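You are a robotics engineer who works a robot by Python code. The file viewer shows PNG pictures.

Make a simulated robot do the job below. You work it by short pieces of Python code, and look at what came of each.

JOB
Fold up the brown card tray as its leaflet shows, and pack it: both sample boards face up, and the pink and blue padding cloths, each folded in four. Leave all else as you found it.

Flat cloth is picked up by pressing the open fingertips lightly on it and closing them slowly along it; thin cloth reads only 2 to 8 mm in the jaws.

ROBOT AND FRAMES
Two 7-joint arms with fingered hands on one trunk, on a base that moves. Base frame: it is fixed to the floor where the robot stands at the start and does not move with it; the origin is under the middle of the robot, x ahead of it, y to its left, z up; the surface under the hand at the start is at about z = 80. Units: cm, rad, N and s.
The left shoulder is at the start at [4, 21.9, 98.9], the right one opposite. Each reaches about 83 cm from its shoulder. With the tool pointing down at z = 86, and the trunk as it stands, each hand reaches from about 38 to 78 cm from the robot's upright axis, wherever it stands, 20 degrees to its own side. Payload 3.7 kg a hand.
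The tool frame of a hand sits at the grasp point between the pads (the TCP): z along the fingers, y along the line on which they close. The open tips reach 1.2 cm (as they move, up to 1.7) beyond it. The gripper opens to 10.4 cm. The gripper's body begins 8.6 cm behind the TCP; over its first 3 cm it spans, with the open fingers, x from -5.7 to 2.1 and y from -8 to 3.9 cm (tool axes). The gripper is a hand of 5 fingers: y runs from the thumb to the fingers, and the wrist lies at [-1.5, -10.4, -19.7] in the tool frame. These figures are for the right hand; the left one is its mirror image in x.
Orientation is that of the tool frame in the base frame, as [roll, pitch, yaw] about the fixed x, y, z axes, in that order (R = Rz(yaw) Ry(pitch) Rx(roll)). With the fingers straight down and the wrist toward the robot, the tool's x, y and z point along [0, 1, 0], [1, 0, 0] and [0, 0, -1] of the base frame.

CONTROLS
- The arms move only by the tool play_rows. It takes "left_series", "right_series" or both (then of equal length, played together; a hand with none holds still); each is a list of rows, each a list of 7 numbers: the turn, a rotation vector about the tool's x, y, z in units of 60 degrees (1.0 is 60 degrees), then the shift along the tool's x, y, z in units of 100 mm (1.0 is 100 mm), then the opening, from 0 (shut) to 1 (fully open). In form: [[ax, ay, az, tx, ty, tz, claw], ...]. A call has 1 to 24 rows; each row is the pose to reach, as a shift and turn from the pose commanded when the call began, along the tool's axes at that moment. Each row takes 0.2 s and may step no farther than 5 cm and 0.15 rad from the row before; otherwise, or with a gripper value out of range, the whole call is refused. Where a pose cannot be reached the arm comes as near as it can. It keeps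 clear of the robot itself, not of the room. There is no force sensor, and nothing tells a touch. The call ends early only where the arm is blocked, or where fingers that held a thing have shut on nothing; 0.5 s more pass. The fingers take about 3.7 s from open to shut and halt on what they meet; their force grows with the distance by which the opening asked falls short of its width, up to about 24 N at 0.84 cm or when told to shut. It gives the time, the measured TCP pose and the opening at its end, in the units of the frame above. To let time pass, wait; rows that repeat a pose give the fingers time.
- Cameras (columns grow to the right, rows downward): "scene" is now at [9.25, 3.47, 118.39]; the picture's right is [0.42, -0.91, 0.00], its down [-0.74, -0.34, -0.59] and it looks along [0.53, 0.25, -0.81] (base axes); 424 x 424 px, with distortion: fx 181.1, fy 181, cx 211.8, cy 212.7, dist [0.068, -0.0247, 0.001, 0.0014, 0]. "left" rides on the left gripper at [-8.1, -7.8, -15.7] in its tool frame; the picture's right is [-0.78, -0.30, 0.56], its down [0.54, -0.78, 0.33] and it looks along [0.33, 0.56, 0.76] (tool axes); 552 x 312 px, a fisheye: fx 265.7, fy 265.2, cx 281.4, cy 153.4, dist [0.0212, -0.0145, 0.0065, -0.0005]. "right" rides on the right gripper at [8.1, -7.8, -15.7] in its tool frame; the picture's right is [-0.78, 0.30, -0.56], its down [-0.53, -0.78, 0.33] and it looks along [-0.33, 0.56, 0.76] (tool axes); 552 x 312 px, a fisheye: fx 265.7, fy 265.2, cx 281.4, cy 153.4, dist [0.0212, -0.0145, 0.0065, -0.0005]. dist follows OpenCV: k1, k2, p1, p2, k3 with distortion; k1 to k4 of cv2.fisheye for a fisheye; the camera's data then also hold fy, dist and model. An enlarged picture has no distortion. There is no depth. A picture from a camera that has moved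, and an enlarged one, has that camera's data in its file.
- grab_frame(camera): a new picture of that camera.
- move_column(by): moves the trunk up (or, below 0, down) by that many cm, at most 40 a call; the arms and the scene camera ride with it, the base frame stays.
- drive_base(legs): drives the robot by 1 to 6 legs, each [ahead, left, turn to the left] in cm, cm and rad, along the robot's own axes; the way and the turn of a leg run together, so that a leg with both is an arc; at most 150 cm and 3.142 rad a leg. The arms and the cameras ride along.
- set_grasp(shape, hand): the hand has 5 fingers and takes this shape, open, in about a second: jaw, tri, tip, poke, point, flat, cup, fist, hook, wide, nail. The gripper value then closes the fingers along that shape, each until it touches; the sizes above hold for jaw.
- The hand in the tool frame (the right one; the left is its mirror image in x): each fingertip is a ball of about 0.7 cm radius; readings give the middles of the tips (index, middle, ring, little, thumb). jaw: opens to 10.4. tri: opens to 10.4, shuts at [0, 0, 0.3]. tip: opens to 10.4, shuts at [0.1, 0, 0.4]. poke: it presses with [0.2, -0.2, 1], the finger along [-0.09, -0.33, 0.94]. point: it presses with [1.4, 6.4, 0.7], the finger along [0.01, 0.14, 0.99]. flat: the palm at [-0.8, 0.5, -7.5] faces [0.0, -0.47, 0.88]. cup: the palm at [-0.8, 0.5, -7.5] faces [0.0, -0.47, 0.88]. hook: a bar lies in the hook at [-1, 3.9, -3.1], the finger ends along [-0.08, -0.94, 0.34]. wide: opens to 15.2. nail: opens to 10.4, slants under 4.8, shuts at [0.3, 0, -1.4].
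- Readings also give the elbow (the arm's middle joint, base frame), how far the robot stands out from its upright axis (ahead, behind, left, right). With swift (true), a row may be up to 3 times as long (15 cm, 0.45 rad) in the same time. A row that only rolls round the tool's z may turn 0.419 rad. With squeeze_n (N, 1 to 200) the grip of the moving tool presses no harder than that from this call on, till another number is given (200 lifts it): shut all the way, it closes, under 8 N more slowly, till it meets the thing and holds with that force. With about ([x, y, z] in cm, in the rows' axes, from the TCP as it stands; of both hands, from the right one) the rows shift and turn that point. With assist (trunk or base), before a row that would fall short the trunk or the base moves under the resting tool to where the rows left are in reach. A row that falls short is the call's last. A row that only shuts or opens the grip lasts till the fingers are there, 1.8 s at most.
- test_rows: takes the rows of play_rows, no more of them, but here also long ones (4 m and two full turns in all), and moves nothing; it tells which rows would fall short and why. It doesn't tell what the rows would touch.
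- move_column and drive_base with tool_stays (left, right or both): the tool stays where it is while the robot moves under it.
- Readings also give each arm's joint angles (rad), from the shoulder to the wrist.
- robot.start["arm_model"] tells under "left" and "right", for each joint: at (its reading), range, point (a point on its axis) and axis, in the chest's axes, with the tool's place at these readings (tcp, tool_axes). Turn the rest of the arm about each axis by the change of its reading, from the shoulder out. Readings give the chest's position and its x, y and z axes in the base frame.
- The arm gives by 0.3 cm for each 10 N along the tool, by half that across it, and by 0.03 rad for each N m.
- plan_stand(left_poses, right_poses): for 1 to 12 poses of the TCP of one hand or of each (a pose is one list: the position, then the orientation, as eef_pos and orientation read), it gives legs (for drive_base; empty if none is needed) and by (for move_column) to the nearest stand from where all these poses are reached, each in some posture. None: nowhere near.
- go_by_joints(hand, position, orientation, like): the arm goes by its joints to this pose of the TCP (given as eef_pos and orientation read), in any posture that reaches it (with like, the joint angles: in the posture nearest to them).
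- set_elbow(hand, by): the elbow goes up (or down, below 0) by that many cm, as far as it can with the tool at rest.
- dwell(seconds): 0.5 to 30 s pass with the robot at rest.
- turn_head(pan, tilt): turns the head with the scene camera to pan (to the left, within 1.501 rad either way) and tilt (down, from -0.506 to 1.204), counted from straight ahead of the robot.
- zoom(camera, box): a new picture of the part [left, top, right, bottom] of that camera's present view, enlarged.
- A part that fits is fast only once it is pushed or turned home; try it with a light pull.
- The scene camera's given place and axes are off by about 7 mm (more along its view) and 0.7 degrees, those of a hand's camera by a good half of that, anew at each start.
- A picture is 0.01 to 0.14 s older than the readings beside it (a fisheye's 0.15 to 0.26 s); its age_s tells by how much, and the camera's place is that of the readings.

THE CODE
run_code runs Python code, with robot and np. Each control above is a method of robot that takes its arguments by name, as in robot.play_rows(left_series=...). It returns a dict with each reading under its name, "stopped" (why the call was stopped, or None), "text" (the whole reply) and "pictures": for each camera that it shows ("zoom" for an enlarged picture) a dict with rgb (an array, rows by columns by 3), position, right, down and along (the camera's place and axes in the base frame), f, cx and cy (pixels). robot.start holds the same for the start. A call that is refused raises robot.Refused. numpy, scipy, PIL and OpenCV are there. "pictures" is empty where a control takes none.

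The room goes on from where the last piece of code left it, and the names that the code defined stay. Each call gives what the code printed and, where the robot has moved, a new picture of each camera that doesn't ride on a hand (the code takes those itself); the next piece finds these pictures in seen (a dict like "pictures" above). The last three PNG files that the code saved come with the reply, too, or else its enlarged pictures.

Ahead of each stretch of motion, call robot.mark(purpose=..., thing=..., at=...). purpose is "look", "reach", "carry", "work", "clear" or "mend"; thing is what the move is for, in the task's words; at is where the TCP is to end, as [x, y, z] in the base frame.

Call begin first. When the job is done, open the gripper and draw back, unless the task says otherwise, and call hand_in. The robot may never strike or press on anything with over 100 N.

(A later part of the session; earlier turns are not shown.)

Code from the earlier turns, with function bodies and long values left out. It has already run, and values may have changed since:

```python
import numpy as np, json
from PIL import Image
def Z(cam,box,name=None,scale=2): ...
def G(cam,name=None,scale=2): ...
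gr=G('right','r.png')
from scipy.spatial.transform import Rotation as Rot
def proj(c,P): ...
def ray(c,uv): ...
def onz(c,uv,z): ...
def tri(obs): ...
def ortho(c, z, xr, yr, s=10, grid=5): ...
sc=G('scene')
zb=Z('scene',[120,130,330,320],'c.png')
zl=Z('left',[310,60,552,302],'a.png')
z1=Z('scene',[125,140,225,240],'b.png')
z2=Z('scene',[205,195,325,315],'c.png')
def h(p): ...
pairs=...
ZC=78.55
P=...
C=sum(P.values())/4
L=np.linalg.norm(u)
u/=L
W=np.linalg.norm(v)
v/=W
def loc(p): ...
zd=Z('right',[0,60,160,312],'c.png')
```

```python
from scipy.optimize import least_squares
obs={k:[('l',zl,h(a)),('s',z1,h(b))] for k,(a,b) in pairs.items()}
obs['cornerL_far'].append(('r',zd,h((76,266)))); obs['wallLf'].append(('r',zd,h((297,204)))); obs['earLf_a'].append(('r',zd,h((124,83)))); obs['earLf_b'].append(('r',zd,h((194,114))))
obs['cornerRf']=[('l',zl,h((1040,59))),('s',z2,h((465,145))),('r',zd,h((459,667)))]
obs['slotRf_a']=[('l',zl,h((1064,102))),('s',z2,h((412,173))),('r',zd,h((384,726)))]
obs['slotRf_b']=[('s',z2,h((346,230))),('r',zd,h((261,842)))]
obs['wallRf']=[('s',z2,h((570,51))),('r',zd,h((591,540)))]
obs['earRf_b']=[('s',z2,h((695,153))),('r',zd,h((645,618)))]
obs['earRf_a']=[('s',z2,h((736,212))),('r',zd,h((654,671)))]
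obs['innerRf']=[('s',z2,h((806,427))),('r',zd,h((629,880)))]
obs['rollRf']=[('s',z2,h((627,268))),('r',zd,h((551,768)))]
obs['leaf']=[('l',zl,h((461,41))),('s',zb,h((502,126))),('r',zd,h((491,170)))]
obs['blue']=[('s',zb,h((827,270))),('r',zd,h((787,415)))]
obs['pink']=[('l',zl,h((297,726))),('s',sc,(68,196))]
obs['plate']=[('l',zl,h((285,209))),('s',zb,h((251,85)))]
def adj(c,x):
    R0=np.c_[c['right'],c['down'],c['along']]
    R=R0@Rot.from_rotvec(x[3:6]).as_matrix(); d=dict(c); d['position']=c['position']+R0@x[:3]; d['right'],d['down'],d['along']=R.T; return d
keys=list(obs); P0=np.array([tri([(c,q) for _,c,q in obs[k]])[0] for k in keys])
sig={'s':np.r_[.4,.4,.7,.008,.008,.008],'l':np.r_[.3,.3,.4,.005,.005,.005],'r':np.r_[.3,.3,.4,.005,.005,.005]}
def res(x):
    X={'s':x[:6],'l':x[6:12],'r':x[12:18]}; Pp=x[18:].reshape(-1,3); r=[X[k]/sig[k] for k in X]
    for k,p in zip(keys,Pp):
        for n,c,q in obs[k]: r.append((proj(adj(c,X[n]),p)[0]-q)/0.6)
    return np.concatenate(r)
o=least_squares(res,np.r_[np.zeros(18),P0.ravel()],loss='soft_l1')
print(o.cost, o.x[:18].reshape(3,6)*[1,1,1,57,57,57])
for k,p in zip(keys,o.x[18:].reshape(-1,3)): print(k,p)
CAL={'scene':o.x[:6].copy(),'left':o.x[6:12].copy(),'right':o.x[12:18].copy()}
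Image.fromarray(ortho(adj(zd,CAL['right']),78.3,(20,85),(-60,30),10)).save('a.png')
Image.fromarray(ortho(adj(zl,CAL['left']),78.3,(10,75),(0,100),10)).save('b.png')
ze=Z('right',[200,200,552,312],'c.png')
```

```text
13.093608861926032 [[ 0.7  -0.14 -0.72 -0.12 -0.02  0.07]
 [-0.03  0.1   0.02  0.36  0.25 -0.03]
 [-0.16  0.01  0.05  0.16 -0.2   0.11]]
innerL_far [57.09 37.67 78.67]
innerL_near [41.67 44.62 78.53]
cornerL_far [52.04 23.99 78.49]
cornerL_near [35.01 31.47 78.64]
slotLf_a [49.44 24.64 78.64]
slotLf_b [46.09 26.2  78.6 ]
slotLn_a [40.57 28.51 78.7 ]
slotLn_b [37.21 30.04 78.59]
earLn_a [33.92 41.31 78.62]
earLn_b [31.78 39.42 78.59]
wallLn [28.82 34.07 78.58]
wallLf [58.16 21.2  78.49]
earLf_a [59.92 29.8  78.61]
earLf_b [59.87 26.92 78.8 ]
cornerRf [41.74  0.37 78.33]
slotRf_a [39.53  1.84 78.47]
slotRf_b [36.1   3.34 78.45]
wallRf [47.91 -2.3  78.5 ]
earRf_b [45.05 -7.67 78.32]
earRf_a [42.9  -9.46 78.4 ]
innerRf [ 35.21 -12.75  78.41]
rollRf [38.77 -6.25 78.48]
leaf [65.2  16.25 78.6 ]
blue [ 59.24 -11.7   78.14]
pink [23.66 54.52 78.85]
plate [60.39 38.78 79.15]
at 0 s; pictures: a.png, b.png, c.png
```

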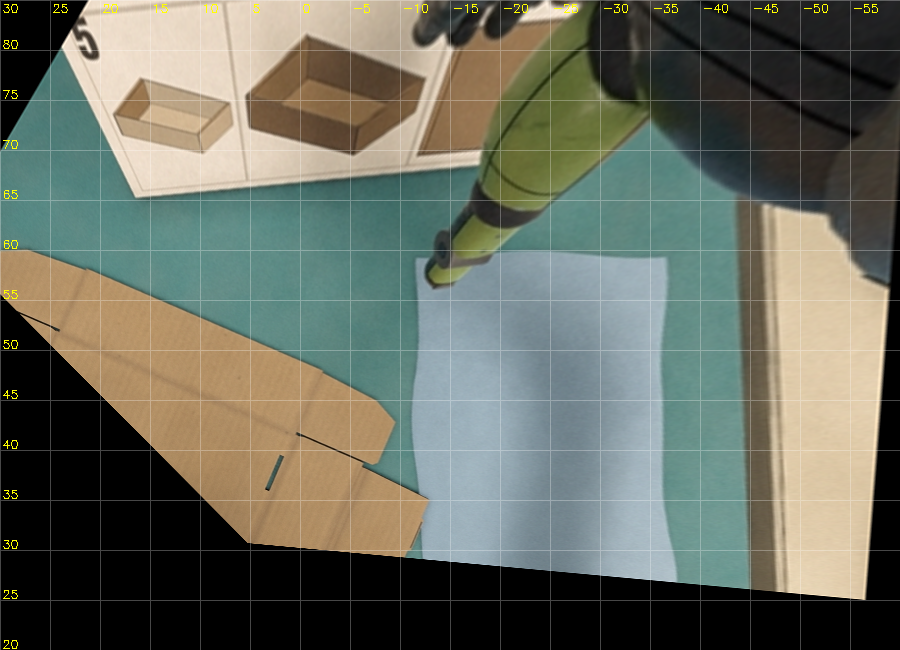

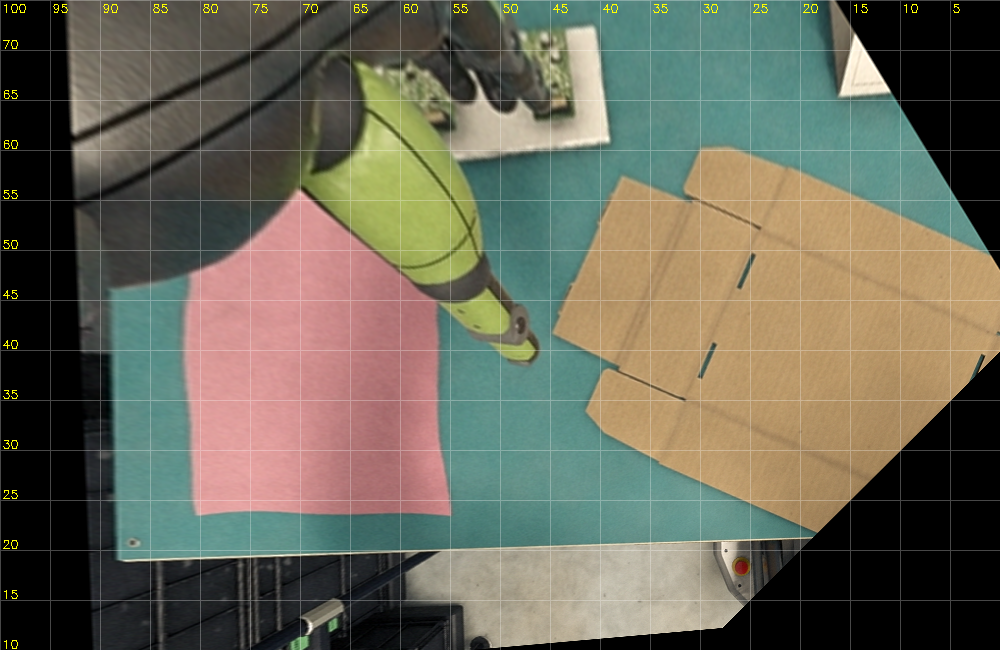

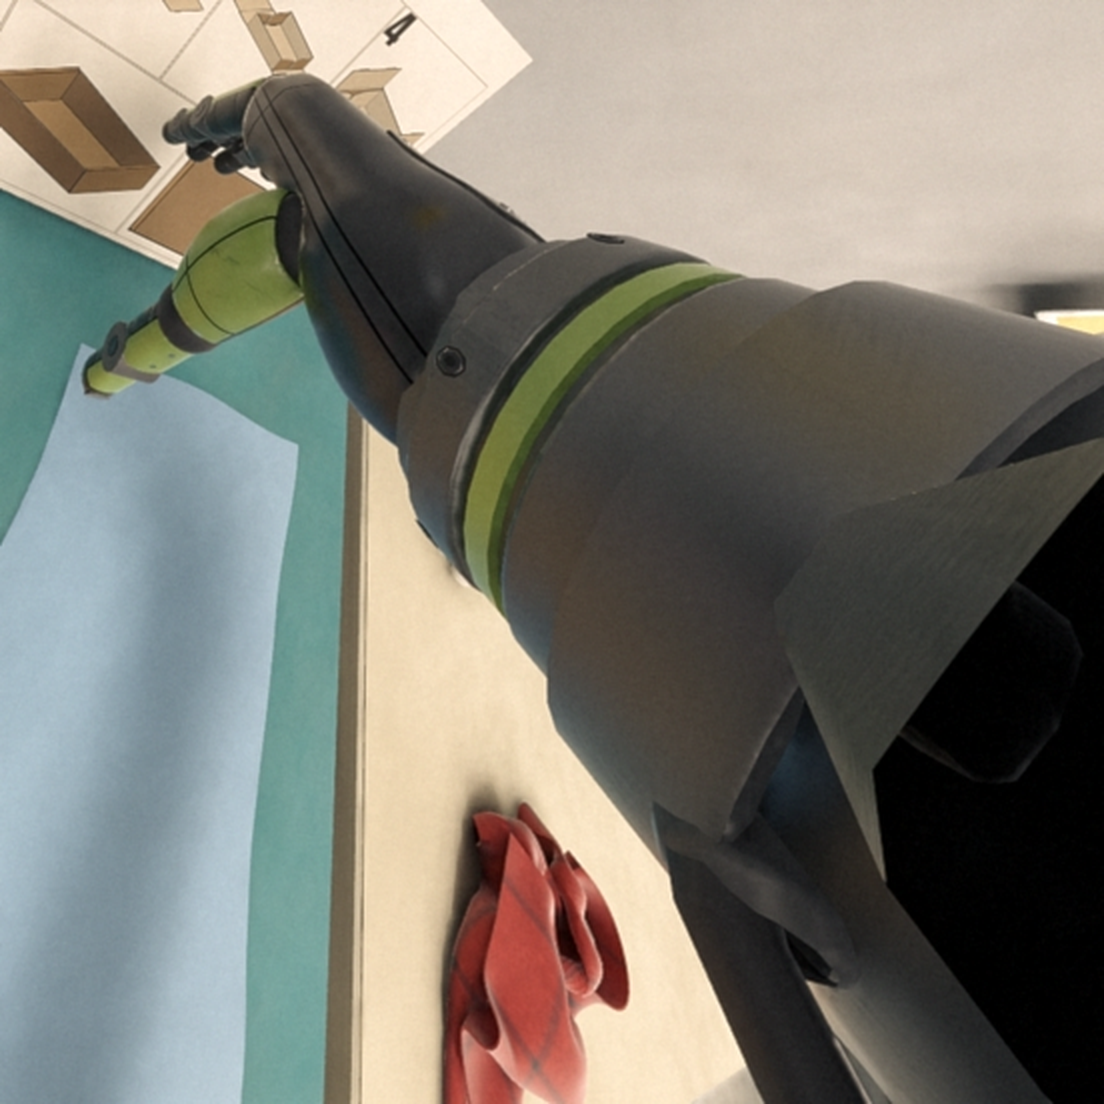

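```python
Z('right',[225,235,295,305],'a.png')
Z('right',[275,105,345,175],'b.png')
Z('scene',[95,60,165,130],'c.png')
```

```text
at 0 s; pictures: a.png, b.png, c.png
```

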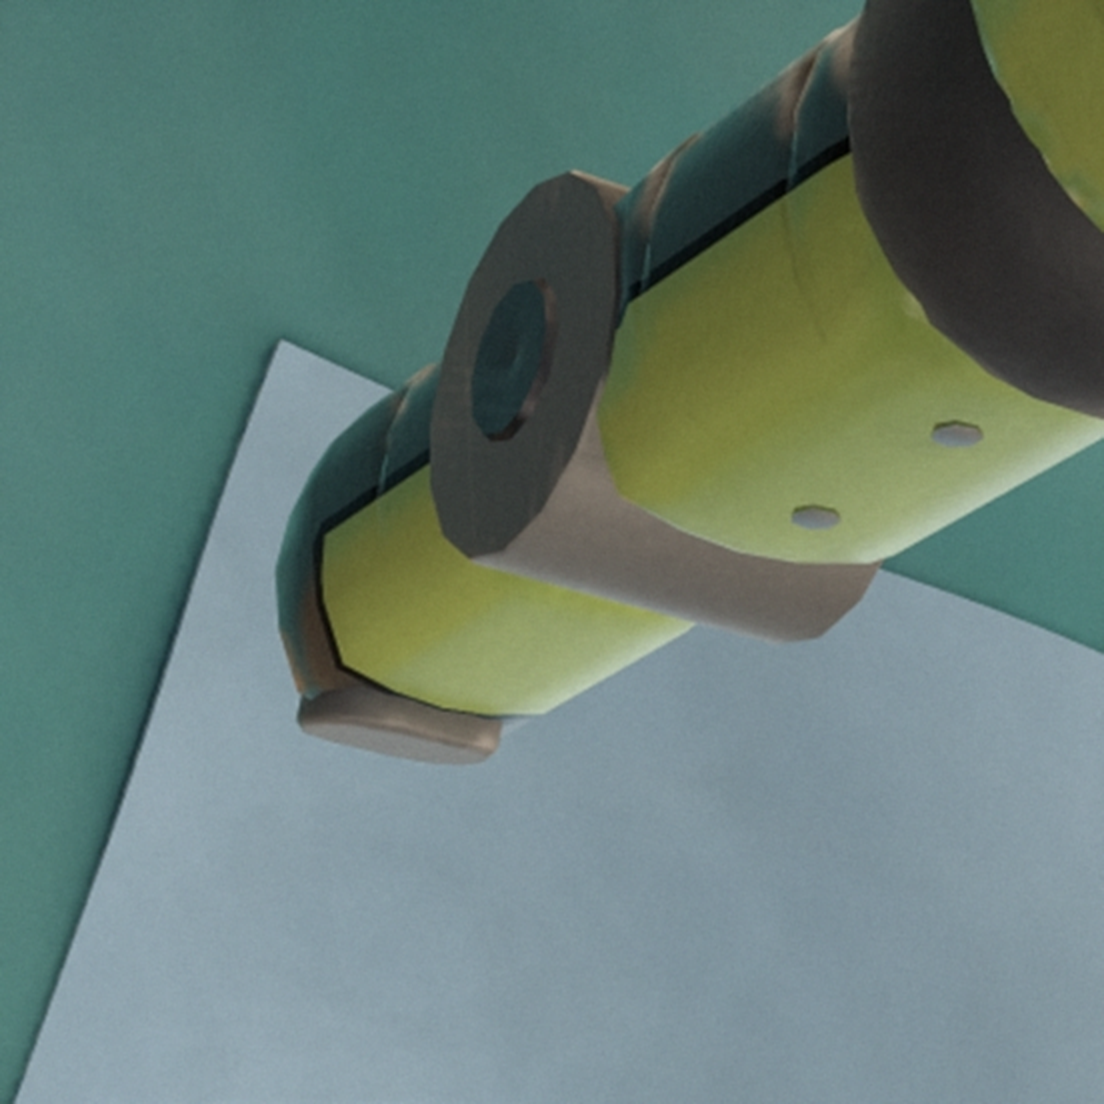

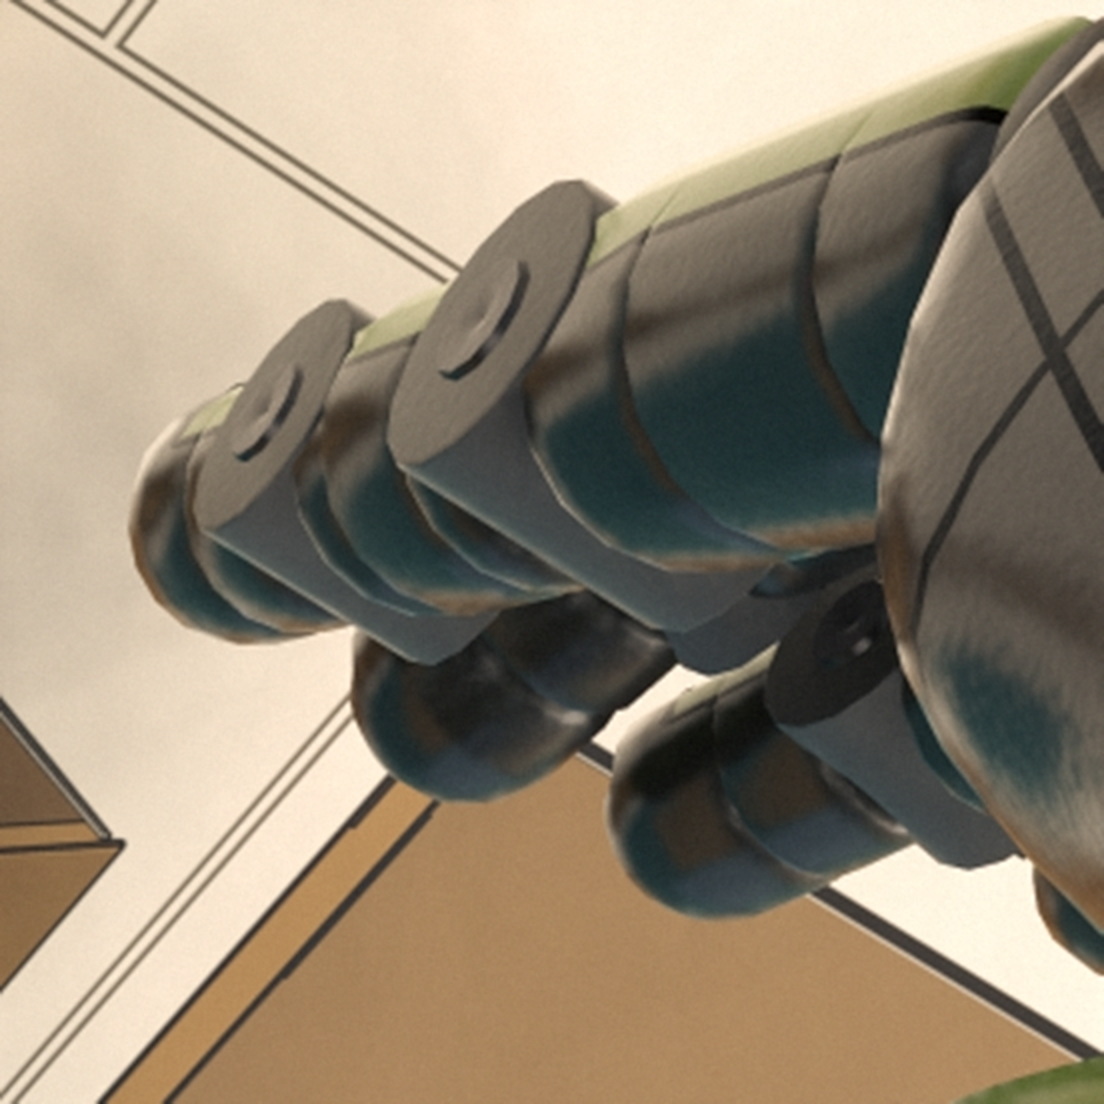

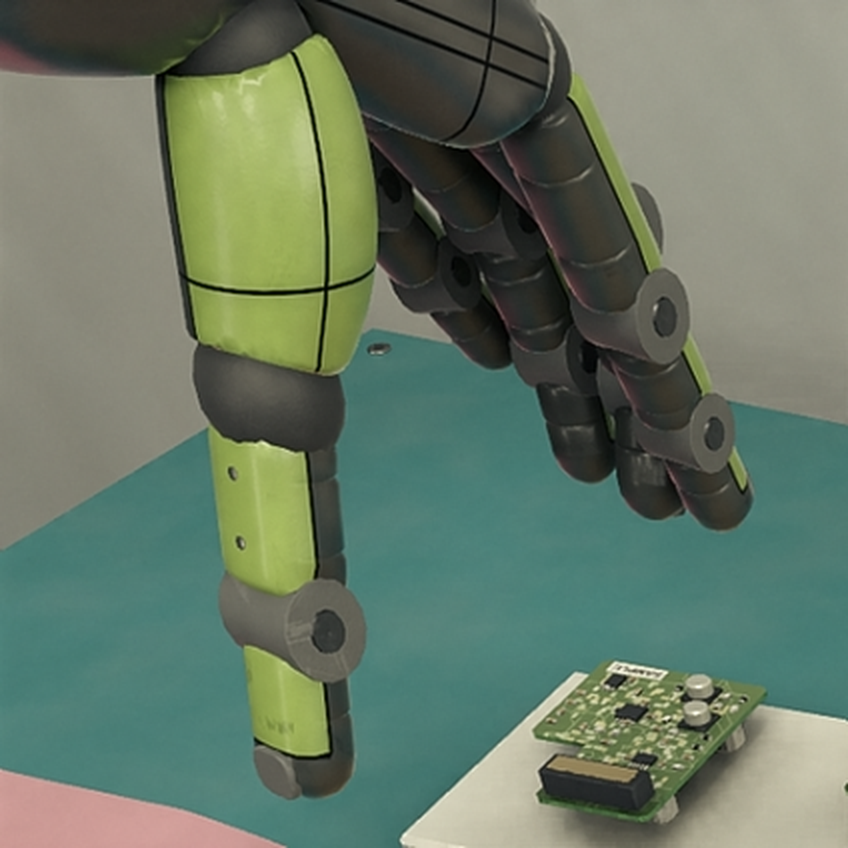

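```python
AM=robot.start['arm_model']
def fk(hand,q,full=False):
    m=AM[hand]; R=np.eye(3); t=np.zeros(3); pts=[];axs=[]
    for i in range(7):
        a=np.array(m['axis'][i]); a=a/np.linalg.norm(a); p=np.array(m['point'][i])
        pts.append(R@p+t); axs.append(R@a)
        Ri=Rot.from_rotvec(a*(q[i]-m['at'][i])).as_matrix()
        t=R@(p-Ri@p)+t; R=R@Ri
    T=R@np.array(m['tcp'])+t; Q=R@np.array(m['tool_axes']).T
    return (T,Q,np.array(pts),np.array(axs)) if full else (T,Q)
def ik(hand,p,R,q0,iters=60,center=0.02):
    rg=np.array(AM[hand]['range']); lo,hi=rg[:,0]+.03,rg[:,1]-.03; q=np.array(q0,float); mid=(lo+hi)/2
    for it in range(iters):
        T,Q,pts,axs=fk(hand,q,True)
        e=np.r_[(p-T)/20,Rot.from_matrix(R@Q.T).as_rotvec()]
        J=np.r_[np.cross(axs,T-pts).T/20,axs.T]
        Jp=J.T@np.linalg.inv(J@J.T+1e-3*np.eye(6))
        g=-((q-mid)/((hi-lo)/2))**5
        dq=Jp@e+(np.eye(7)-Jp@J)@g*(center*10 if it<iters-10 else 0)
        n=np.abs(dq).max()
        if n>0.3: dq*=0.3/n
        q=np.clip(q+dq,lo,hi)
    T,Q=fk(hand,q)
    return q,np.linalg.norm(p-T),np.linalg.norm(Rot.from_matrix(R@Q.T).as_rotvec()),np.min(np.r_[q-lo,hi-q])
S=robot.start
print(fk('right',S['right_joint angles']))
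czl=adj(zl,CAL['left'])
for nm,q in [('crate',(375,955)),('crate2',(420,1095)),('estop',(945,810)),('baseedge',(800,740)),('baseedge2',(1000,930)),('leg',(300,810)),('leg2',(90,1100)),('wheel',(440,1075))]:
    print(nm,[onz(czl,h(q),z) for z in (0,15,30)])
Z('scene',[0,130,130,300],'a.png')
Z('scene',[150,270,424,424],'b.png')
```

```text
(array([60.64, -5.85, -1.92]), array([[ 0.,  1., -0.],
       [ 1., -0., -0.],
       [-0., -0., -1.]]))
crate [array([-32.8 , 106.09,   0.  ]), array([-23.78,  96.07,  15.  ]), array([-14.76,  86.05,  30.  ])]
crate2 [array([-45.85, 104.97,   0.  ]), array([-35.1,  95.1,  15. ]), array([-24.36,  85.23,  30.  ])]
estop [array([-19.74,  16.73,   0.  ]), array([-12.43,  18.49,  15.  ]), array([-5.13, 20.25, 30.  ])]
baseedge [array([-12.85,  25.73,   0.  ]), array([-6.46, 26.31, 15.  ]), array([-0.07, 26.88, 30.  ])]
baseedge2 [array([-28.68,  20.33,   0.  ]), array([-20.2 ,  21.61,  15.  ]), array([-11.72,  22.9 ,  30.  ])]
leg [array([-15.41, 114.56,   0.  ]), array([ -8.68, 103.42,  15.  ]), array([-1.95, 92.29, 30.  ])]
leg2 [array([-53.54, 189.26,   0.  ]), array([-41.79, 168.28,  15.  ]), array([-30.03, 147.3 ,  30.  ])]
wheel [array([-43.77, 100.19,   0.  ]), array([-33.3 ,  90.95,  15.  ]), array([-22.83,  81.71,  30.  ])]
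at 0 s; pictures: a.png, b.png
```

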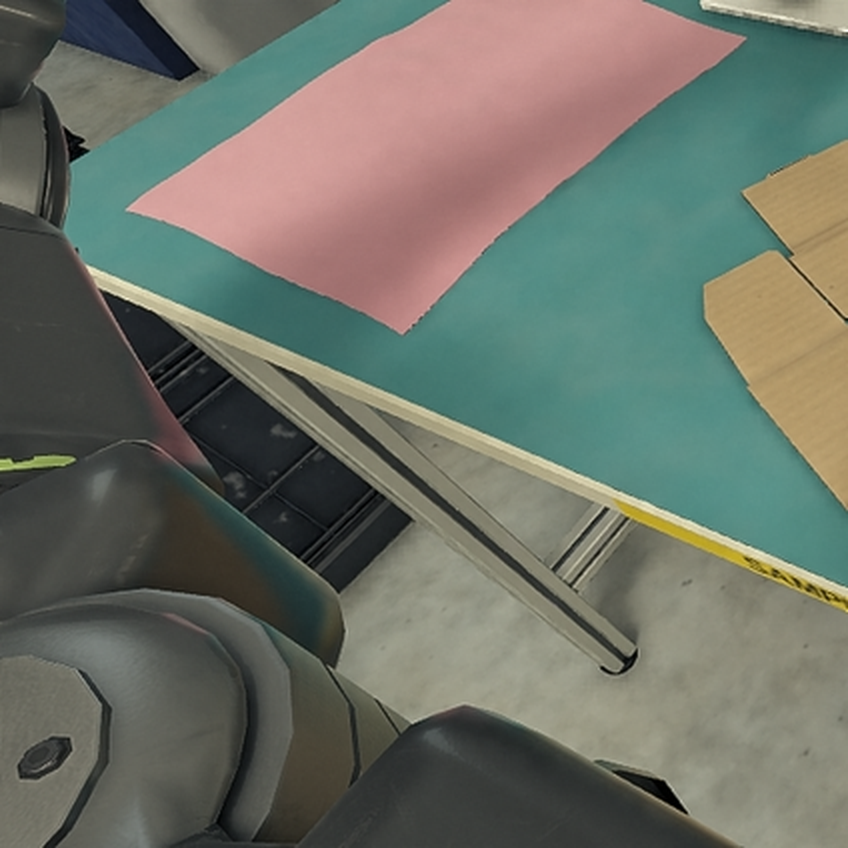

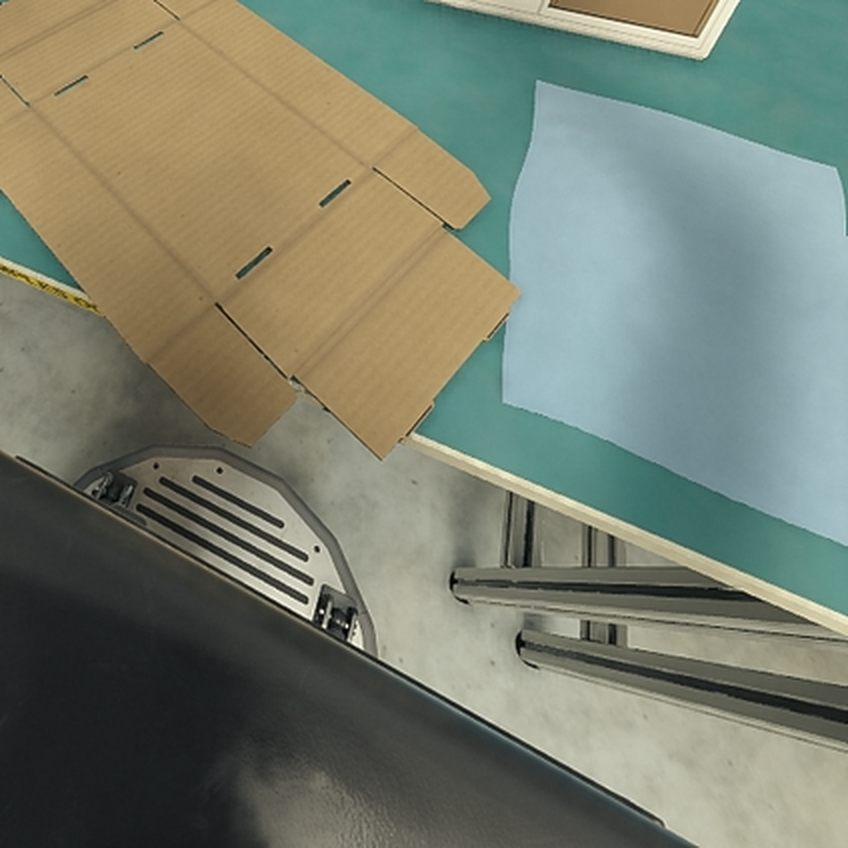

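```python
R0=np.array([[0,1,0],[1,0,0],[0,0,-1.]]).T
def ORI(yaw=0,tilt=0,roll=0):
    return Rot.from_euler('ZYX',[yaw,-tilt,roll],degrees=True).as_matrix()@R0
def seq_ik(hand,poses,D,hh,q0):
    out=[];q=np.array(q0); T,Q=fk(hand,q)
    for (f,l,z,yaw,tilt) in poses:
        p=np.array([D+f,l,78.4+z-98.9-hh]); R=ORI(yaw,tilt)
        rv=Rot.from_matrix(R@Q.T).as_rotvec()
        for s in (0.25,0.5,0.75):
            q,*_=ik(hand,T+s*(p-T),Rot.from_rotvec(rv*s).as_matrix()@Q,q,iters=20)
        q,ep,er,m=ik(hand,p,R,q,iters=40); T,Q=p,R
        out.append('%.2f'%m if ep<.3 and er<.02 else 'X')
    return out
Rp=[(-14,-5,0,0,15),(-12,-5,0,0,40),(-3,-5,5,0,15),(14,-5,0,0,-15),(3,-5,5,0,-15),(-6,-19,3,0,0),(6,-19,3,0,0),(0,-8,1,80,0),(0,-25,0,90,15),(0,-23,3,90,40),(0,-10,14,90,0),(0,-12,4,90,0)]
Lp=[(0,8,1,-80,0),(-6,19,3,0,0),(6,19,3,0,0),(0,25,0,-90,15),(0,23,3,-90,40),(0,10,14,-90,0),(0,12,4,-90,0)]
for D in (42,48,54):
    for hh in (0,8,16,22):
        print(D,hh,seq_ik('right',Rp,D,hh,S['right_joint angles']),seq_ik('left',Lp,D,hh,S['left_joint angles']))
```

```text
42 0 ['X', 'X', '0.06', '0.70', '0.59', 'X', '0.38', 'X', 'X', 'X', 'X', 'X'] ['0.55', 'X', '0.38', '0.65', '0.43', '0.51', '0.63']
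42 8 ['X', 'X', '0.10', '0.69', '0.61', 'X', '0.40', 'X', 'X', 'X', 'X', 'X'] ['0.58', 'X', '0.40', '0.72', '0.42', '0.59', '0.63']
42 16 ['0.00', 'X', '0.11', '0.65', '0.66', '0.06', '0.29', 'X', 'X', 'X', 'X', 'X'] ['0.69', '0.08', '0.49', '0.73', '0.40', '0.63', '0.71']
42 22 ['X', 'X', '0.00', '0.60', '0.61', 'X', '0.15', 'X', 'X', '0.01', 'X', 'X'] ['0.81', '0.21', '0.60', '0.72', '0.37', '0.66', '0.81']
48 0 ['X', 'X', '0.24', '0.56', '0.61', '0.15', '0.63', 'X', 'X', 'X', 'X', 'X'] ['0.74', '0.15', '0.63', '0.52', '0.36', '0.47', '0.62']
48 8 ['0.04', 'X', '0.28', '0.55', '0.69', '0.17', '0.58', 'X', 'X', 'X', 'X', 'X'] ['0.84', '0.17', '0.64', '0.58', '0.36', '0.56', '0.70']
48 16 ['0.06', 'X', '0.08', '0.49', '0.74', '0.18', '0.40', 'X', 'X', 'X', 'X', 'X'] ['0.94', '0.27', '0.73', '0.60', '0.32', '0.63', '0.77']
48 22 ['X', 'X', 'X', '0.41', '0.71', '0.03', '0.28', 'X', 'X', 'X', 'X', 'X'] ['0.94', '0.39', '0.84', '0.60', '0.27', '0.67', '0.81']
54 0 ['0.10', '0.05', '0.45', '0.07', '0.64', '0.38', '0.82', 'X', 'X', 'X', 'X', 'X'] ['0.69', '0.38', '0.71', '0.41', '0.27', '0.42', '0.55']
54 8 ['0.17', 'X', '0.29', 'X', '0.68', '0.40', '0.69', 'X', 'X', 'X', 'X', 'X'] ['0.78', '0.40', '0.77', '0.46', '0.25', '0.51', '0.63']
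54 16 ['0.00', 'X', '0.10', 'X', '0.66', '0.29', '0.54', 'X', 'X', 'X', 'X', 'X'] ['0.84', '0.49', '0.85', '0.47', 'X', '0.57', '0.69']
54 22 ['X', 'X', '0.00', 'X', '0.62', '0.15', '0.44', 'X', 'X', 'X', 'X', 'X'] ['0.78', '0.60', '0.92', '0.27', 'X', '0.61', '0.73']
at 0 s; pictures: none, as the robot has not moved
```

```python
qf=[1.756,0.281,-1.262,1.25,-2.042+np.pi,-1.588,-2.246+np.pi]
print(fk('right',qf))
for D in (46,50,54):
    for hh in (4,10,16):
        print(D,hh,seq_ik('right',Rp,D,hh,qf),seq_ik('left',Lp,D,hh,S['left_joint angles']))
```

```text
(array([60.64, -5.85, -1.91]), array([[ 0.,  1., -0.],
       [ 1., -0., -0.],
       [-0., -0., -1.]]))
46 4 ['X', 'X', '0.19', '0.62', '0.55', '0.08', '0.54', '0.73', '0.57', '0.39', '0.53', '0.68'] ['0.73', '0.08', '0.54', '0.60', '0.39', '0.53', '0.68']
46 10 ['X', '0.18', '0.23', '0.48', '0.52', '0.12', '0.57', '0.77', '0.60', '0.38', '0.59', '0.74'] ['0.77', '0.12', '0.57', '0.63', '0.38', '0.59', '0.74']
46 16 ['0.18', '0.37', '0.32', '0.46', '0.52', '0.20', '0.64', '0.86', '0.62', '0.36', '0.64', '0.79'] ['0.86', '0.21', '0.64', '0.64', '0.35', '0.64', '0.79']
50 4 ['0.03', '0.09', '0.13', '0.43', '0.53', '0.23', '0.70', '0.81', '0.50', '0.34', '0.50', '0.64'] ['0.77', '0.23', '0.70', '0.51', '0.34', '0.50', '0.64']
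50 10 ['0.10', '0.24', '0.31', '0.40', '0.54', '0.26', '0.74', '0.88', '0.53', '0.33', '0.56', '0.70'] ['0.84', '0.26', '0.74', '0.54', '0.32', '0.56', '0.70']
50 16 ['0.26', '0.42', '0.44', '0.35', '0.55', '0.34', '0.81', '0.94', '0.55', '0.29', '0.61', '0.75'] ['0.92', '0.34', '0.79', '0.56', '0.29', '0.61', '0.75']
54 4 ['0.14', '0.17', '0.20', '0.07', '0.52', '0.38', '0.74', '0.76', '0.43', '0.27', '0.47', '0.59'] ['0.74', '0.38', '0.74', '0.44', '0.27', '0.46', '0.59']
54 10 ['0.22', '0.32', '0.36', 'X', 'X', 'X', 'X', 'X', 'X', 'X', 'X', 'X'] ['0.80', '0.41', '0.79', '0.46', '0.24', '0.53', '0.65']
54 16 ['0.35', '0.49', '0.53', 'X', '0.58', '0.49', '0.87', '0.84', '0.47', '0.11', '0.57', '0.69'] ['0.84', '0.49', '0.85', '0.47', 'X', '0.57', '0.69']
at 0 s; pictures: none, as the robot has not moved
```

```python
ST={'last':robot.start}
def keep(r,show=True):
    ST['last']=r
    if r.get('stopped'): print('STOPPED',r['stopped'])
    return r
robot.mark(purpose='reach',thing='brown card tray',at=[40,22,92])
r=keep(robot.move_column(by=13))
r=keep(robot.drive_base(legs=[[-11.5,34.5,-0.415]]))
print(r['text'])
r=keep(robot.turn_head(pan=0.0,tilt=0.85))
print(r['text'])
```

```text
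t: 5.1
left_eef_pos: [50.89, 53.8, 111.09]
left_orientation: [-3.134, -0.004, 1.159]
left_width: 10.38
left_shape: jaw
left_fingertips: [[-0.63, 5.77, 0.28], [1.02, 5.89, 0.42], [2.75, 6.04, -0.07], [4.23, 5.68, -1.93], [-0.08, -5.88, 0.18]]
left_joint angles: [1.499, 1.295, -0.792, 1.894, 1.422, -1.709, 0.511]
left_elbow: [29.4, 78.09, 112.5]
right_eef_pos: [49.42, 6.79, 109.79]
right_orientation: [-3.138, 0.007, 1.159]
right_width: 10.38
right_shape: jaw
right_fingertips: [[0.61, 5.84, 0.22], [-1.02, 5.87, 0.43], [-2.8, 5.95, 0.03], [-4.25, 5.65, -1.96], [0.04, -5.85, 0.23]]
right_joint angles: [1.761, 0.278, -1.264, 1.248, -2.04, 1.59, -2.246]
right_elbow: [15.68, -4.1, 118.3]
trunk travel left (down, up): [-35.5, 11.6]
robot x, y, heading: [-4.16, 36.14, -0.415]
stands out: [68.0, 37.0, 59.0, 36.0]
chest position: [-3.97, 36.2, 111.72]
chest axes: [[0.9166, -0.3998, -0.0019], [0.3998, 0.9166, -0.0022], [0.0026, 0.0013, 1.0]]
head pan, tilt: [0.435, 0.942]
t: 6.4
left_eef_pos: [50.87, 53.71, 111.13]
left_orientation: [-3.134, -0.005, 1.159]
left_width: 10.38
left_shape: jaw
left_fingertips: [[-0.63, 5.77, 0.28], [1.02, 5.89, 0.42], [2.75, 6.04, -0.07], [4.23, 5.68, -1.93], [-0.08, -5.88, 0.18]]
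left_joint angles: [1.499, 1.295, -0.794, 1.894, 1.422, -1.709, 0.511]
left_elbow: [29.49, 78.1, 112.51]
right_eef_pos: [49.4, 6.64, 109.77]
right_orientation: [-3.136, 0.007, 1.159]
right_width: 10.38
right_shape: jaw
right_fingertips: [[0.61, 5.84, 0.22], [-1.02, 5.87, 0.43], [-2.8, 5.95, 0.03], [-4.25, 5.65, -1.96], [0.04, -5.85, 0.23]]
right_joint angles: [1.761, 0.279, -1.262, 1.248, -2.039, 1.59, -2.248]
right_elbow: [15.7, -4.11, 118.2]
trunk travel left (down, up): [-35.5, 11.6]
robot x, y, heading: [-4.16, 36.15, -0.415]
stands out: [68.0, 37.0, 59.0, 36.0]
chest position: [-4.0, 36.13, 111.74]
chest axes: [[0.9166, -0.3999, -0.002], [0.3999, 0.9166, -0.0016], [0.0025, 0.0007, 1.0]]
head pan, tilt: [0.002, 0.848]
at 6 s; pictures: scene
```

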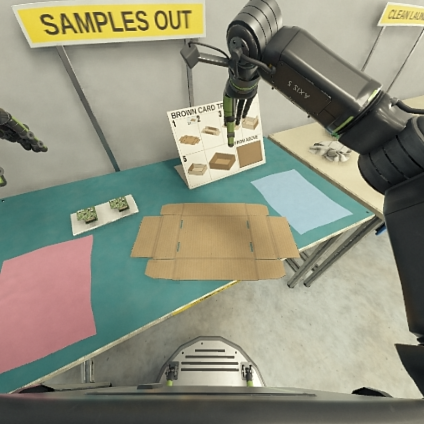

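```python
def ZC_(cam,box,name=None,scale=2): return adj(Z(cam,box,name,scale),CAL[cam])
s1=Z('scene',[125,155,305,335],'a.png')
r1=Z('right',[0,100,260,312],'b.png')
l1=Z('left',[300,100,552,312],'c.png')
```

```text
at 6 s; pictures: a.png, b.png, c.png
```

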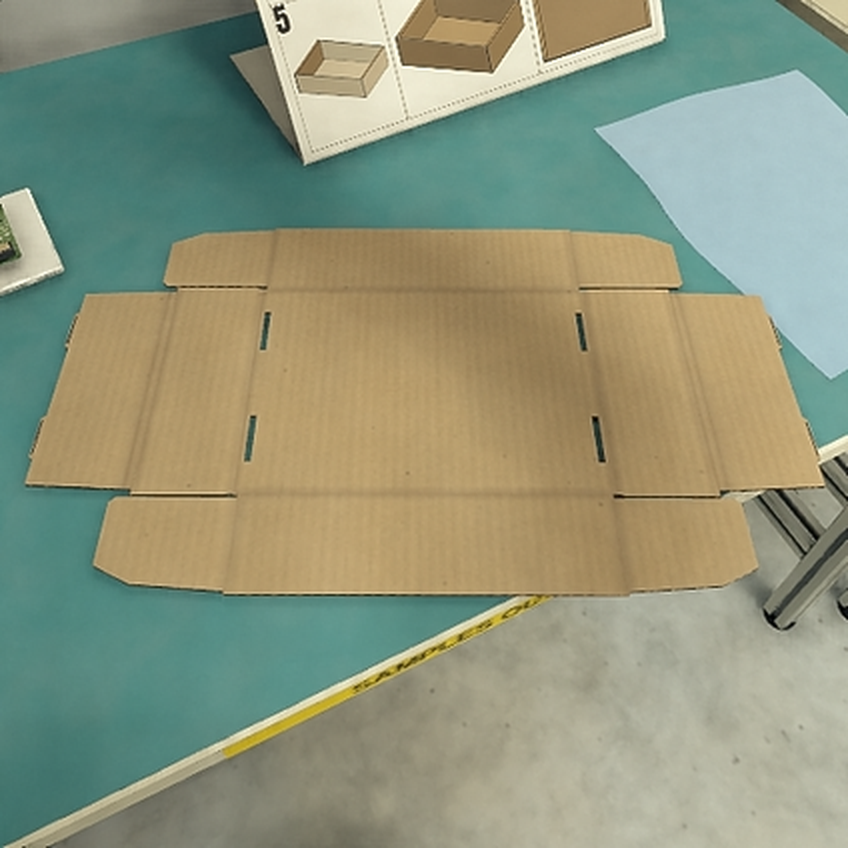

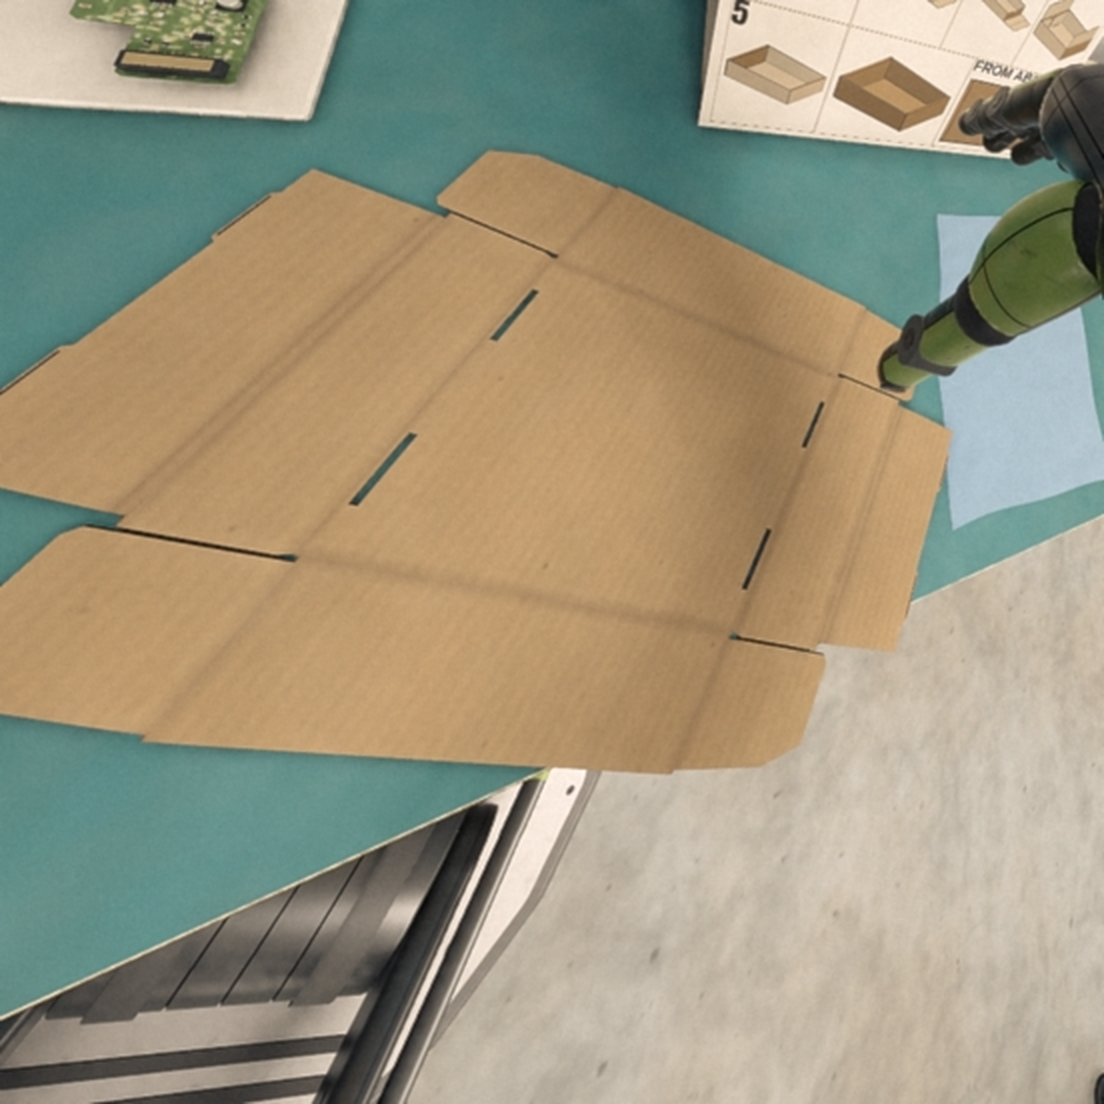

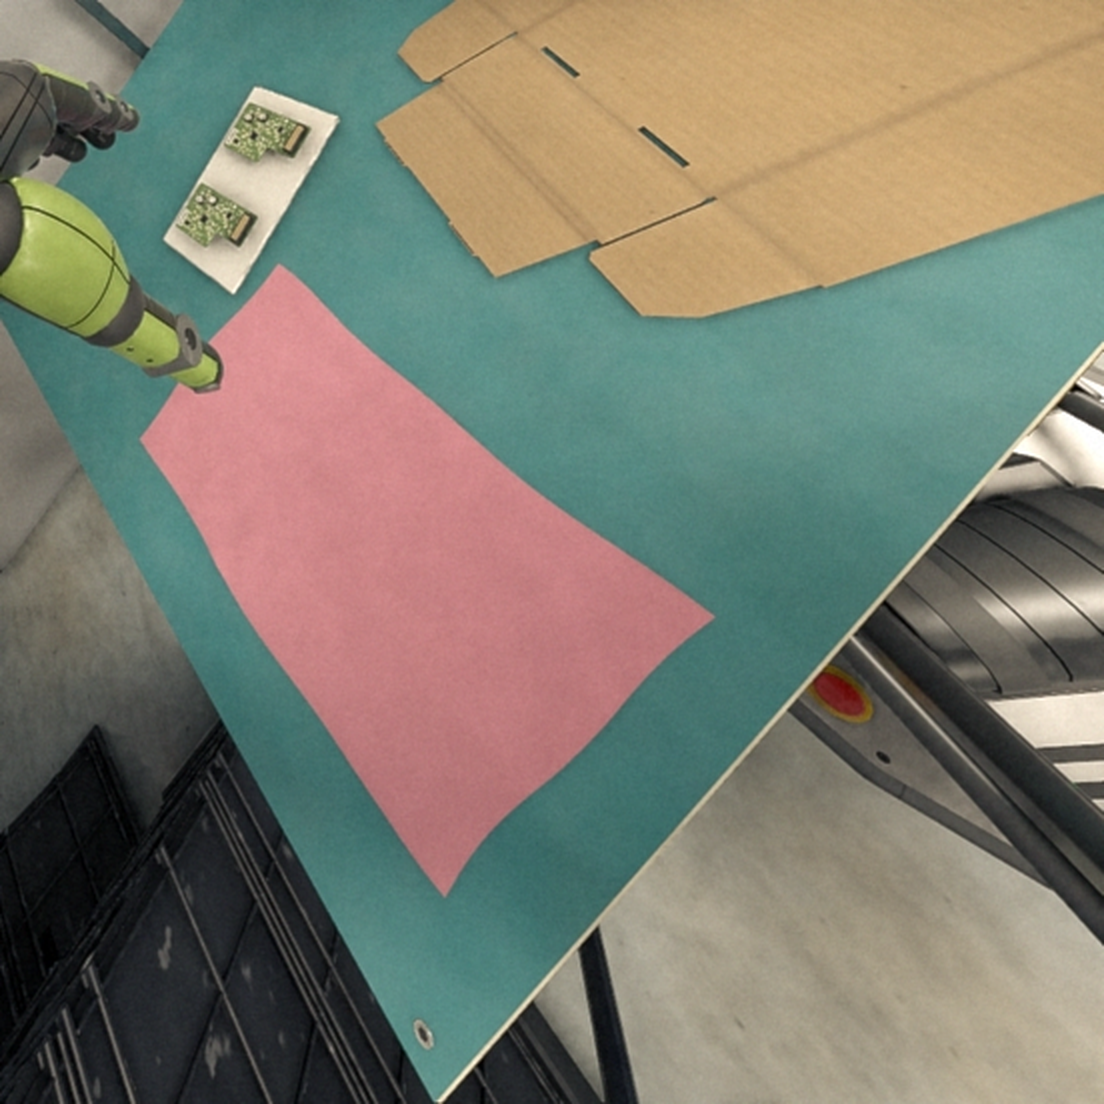

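```python
def add(k,*a):
    obs.setdefault(k,[]).extend([(n,c,h(q)) for n,c,q in a])
add('innerL_far',('s',s1,(86,294)),('r',r1,(313,169)),('l',l1,(376,125)))
add('innerL_near',('s',s1,(25,485)),('l',l1,(497,277)))
add('cornerL_far',('s',s1,(268,288)),('r',r1,(558,256)),('l',l1,(517,33)))
add('cornerL_near',('s',s1,(237,496)),('r',r1,(298,557)),('l',l1,(716,199)))
add('slotLf_a',('s',s1,(269,312)),('r',r1,(535,290)),('l',l1,(544,49)))
add('slotLf_b',('s',s1,(263,350)),('r',r1,(494,339)),('l',l1,(577,75)))
add('slotLn_a',('s',s1,(253,416)),('r',r1,(413,434)),('l',l1,(642,128)))
add('slotLn_b',('s',s1,(247,461)),('r',r1,(354,505)),('l',l1,(687,164)))
add('earLn_a',('s',s1,(93,566)),('l',l1,(641,315)))
add('earLn_b',('s',s1,(129,584)),('l',l1,(700,318)))
add('wallLn',('s',s1,(223,594)),('r',r1,(143,741)),('l',l1,(824,288)))
add('wallLf',('s',s1,(275,229)),('r',r1,(617,186)))
add('earLf_a',('s',s1,(173,243)),('r',r1,(489,151)))
add('cornerRf',('s',s1,(579,289)),('r',r1,(838,375)))
add('cornerRn',('s',z2,(106,454)),('s',s1,(614,496)),('r',r1,(731,636)))
add('slotRf_a',('s',s1,(578,313)),('r',r1,(823,402)))
add('slotRf_b',('s',s1,(584,351)),('r',r1,(805,446)))
add('slotRn_a',('s',z2,(233,327)),('s',s1,(595,417)),('r',r1,(769,530)))
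add('slotRn_b',('s',z2,(154,393)),('s',s1,(603,462)),('r',r1,(745,588)))
add('wallRf',('s',s1,(570,230)),('r',r1,(864,305)))
add('wallRn',('s',s1,(630,595)),('r',r1,(672,773)))
add('innerRf',('s',s1,(761,295)),('r',r1,(951,430)))
add('innerRn',('s',z2,(486,811)),('s',s1,(824,486)),('r',r1,(895,651)))
add('earRn_a',('s',z2,(188,781)),('s',s1,(758,568)),('r',r1,(800,748)))
add('leaf',('s',s1,(305,163)),('r',r1,(698,125)))
add('blue',('s',s1,(595,129)),('r',r1,(937,214)))
add('blue_n',('s',z2,(764,680)),('s',s1,(832,378)),('r',r1,(953,529)))
add('pink',('l',l1,(714,617)))
add('pink_nl',('l',zl,(69,764)),('l',l1,(445,897)))
add('pink_fr',('s',zb,(76,72)),('l',l1,(281,265)))
keys=list(obs); P0=np.array([tri([(c,q) for _,c,q in obs[k]])[0] for k in keys])
new=[id(s1),id(r1),id(l1)]
def shift(c,d):
    Rz=Rot.from_rotvec([d[4],d[5],d[3]]).as_matrix(); e=dict(c); o=np.array([-4,36,0.])
    e['position']=Rz@(c['position']-o)+o+d[:3]
    for k in ('right','down','along'): e[k]=Rz@c[k]
    return e
def res(x):
    X={'s':x[:6],'l':x[6:12],'r':x[12:18]}; d=x[18:24]; Pp=x[24:].reshape(-1,3); r=[X[k]/sig[k] for k in X]+[d/[.5,.5,.1,.005,.001,.001]]
    cache={}
    for k,p in zip(keys,Pp):
        for n,c,q in obs[k]:
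            if id(c) not in cache:
                e=adj(c,X[n]); cache[id(c)]=e if id(c) in new else shift(e,d)
            r.append((proj(cache[id(c)],p)[0]-q)/0.6)
    return np.concatenate(r)
o=least_squares(res,np.r_[np.zeros(24),P0.ravel()],loss='soft_l1',max_nfev=30)
print(o.cost, o.x[:24].reshape(4,6)*[1,1,1,57,57,57])
PT=dict(zip(keys,o.x[24:].reshape(-1,3)))
CAL={'scene':o.x[:6].copy(),'left':o.x[6:12].copy(),'right':o.x[12:18].copy()}
C=(PT['cornerL_far']+PT['cornerL_near']+PT['cornerRf']+PT['cornerRn'])/4
u=PT['innerL_far']+PT['innerL_near']-PT['innerRf']-PT['innerRn']; u[2]=0; u/=np.linalg.norm(u); v=np.array([u[1],-u[0],0])
print(C,np.degrees(np.arctan2(v[1],v[0])))
for k,p in PT.items(): print(k,p,np.array([(p-C)@v,(p-C)@u]))
```

```text
40.786677054341894 [[ 0.58 -0.66 -0.22 -0.22  0.12 -0.13]
 [ 0.03  0.12  0.06  0.56  0.43 -0.24]
 [-0.34  0.09 -0.18 -0.   -0.24  0.29]
 [-0.04 -0.21 -0.05  0.04 -0.    0.01]]
[38.36 15.77 79.06] -23.5389049761278
innerL_far [56.82 37.22 79.03] [ 8.36 27.04]
innerL_near [41.51 43.88 79.02] [-8.34 27.03]
cornerL_far [51.8  23.71 79.02] [ 9.16 12.65]
cornerL_near [35.07 31.01 79.06] [-9.1  12.66]
slotLf_a [49.26 24.37 79.12] [ 6.56 12.24]
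slotLf_b [45.97 25.85 79.09] [ 2.95 12.28]
slotLn_a [40.55 28.16 79.14] [-2.94 12.24]
slotLn_b [37.22 29.61 79.1 ] [-6.57 12.24]
earLn_a [34.   40.71 79.  ] [-13.95  21.13]
earLn_b [31.9  38.87 78.99] [-15.14  18.59]
wallLn [28.96 33.6  79.04] [-15.74  12.59]
wallLf [57.89 21.04 78.94] [15.81 12.64]
earLf_a [59.61 29.49 79.03] [14.   21.07]
earLf_b [59.54 26.64 79.23] [15.08 18.43]
cornerRf [41.67  0.53 79.02] [  9.13 -12.65]
slotRf_a [39.51  1.96 79.14] [  6.57 -12.2 ]
slotRf_b [36.14  3.42 79.14] [  2.9  -12.21]
wallRf [47.73 -2.09 79.17] [ 15.72 -12.63]
earRf_b [44.9  -7.34 79.07] [ 15.23 -18.58]
earRf_a [42.8  -9.1  79.17] [ 14.   -21.02]
innerRf [ 35.27 -12.32  79.19] [  8.39 -26.98]
rollRf [38.76 -5.96 79.21] [  9.05 -19.76]
leaf [64.76 16.07 79.14] [24.09 10.82]
blue [ 58.71 -11.27  78.96] [ 29.46 -16.66]
pink [23.87 53.83 79.02] [-28.48  29.1 ]
plate [60.02 38.28 79.55] [10.87 29.29]
cornerRn [24.88  7.83 79.15] [ -9.18 -12.66]
slotRn_a [30.77  5.74 79.19] [ -2.95 -12.22]
slotRn_b [27.45  7.21 79.18] [ -6.59 -12.2 ]
wallRn [18.88 10.51 79.09] [-15.76 -12.6 ]
innerRn [19.91 -5.64 79.24] [ -8.36 -26.99]
earRn_a [17.1   2.08 79.39] [-14.02 -21.04]
blue_n [ 26.75 -12.19  78.99] [  0.53 -30.27]
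pink_nl [23.89 78.25 79.03] [-38.21  51.5 ]
pink_fr [55.65 54.6  78.9 ] [ 0.35 42.51]
at 6 s; pictures: none, as the robot has not moved
```

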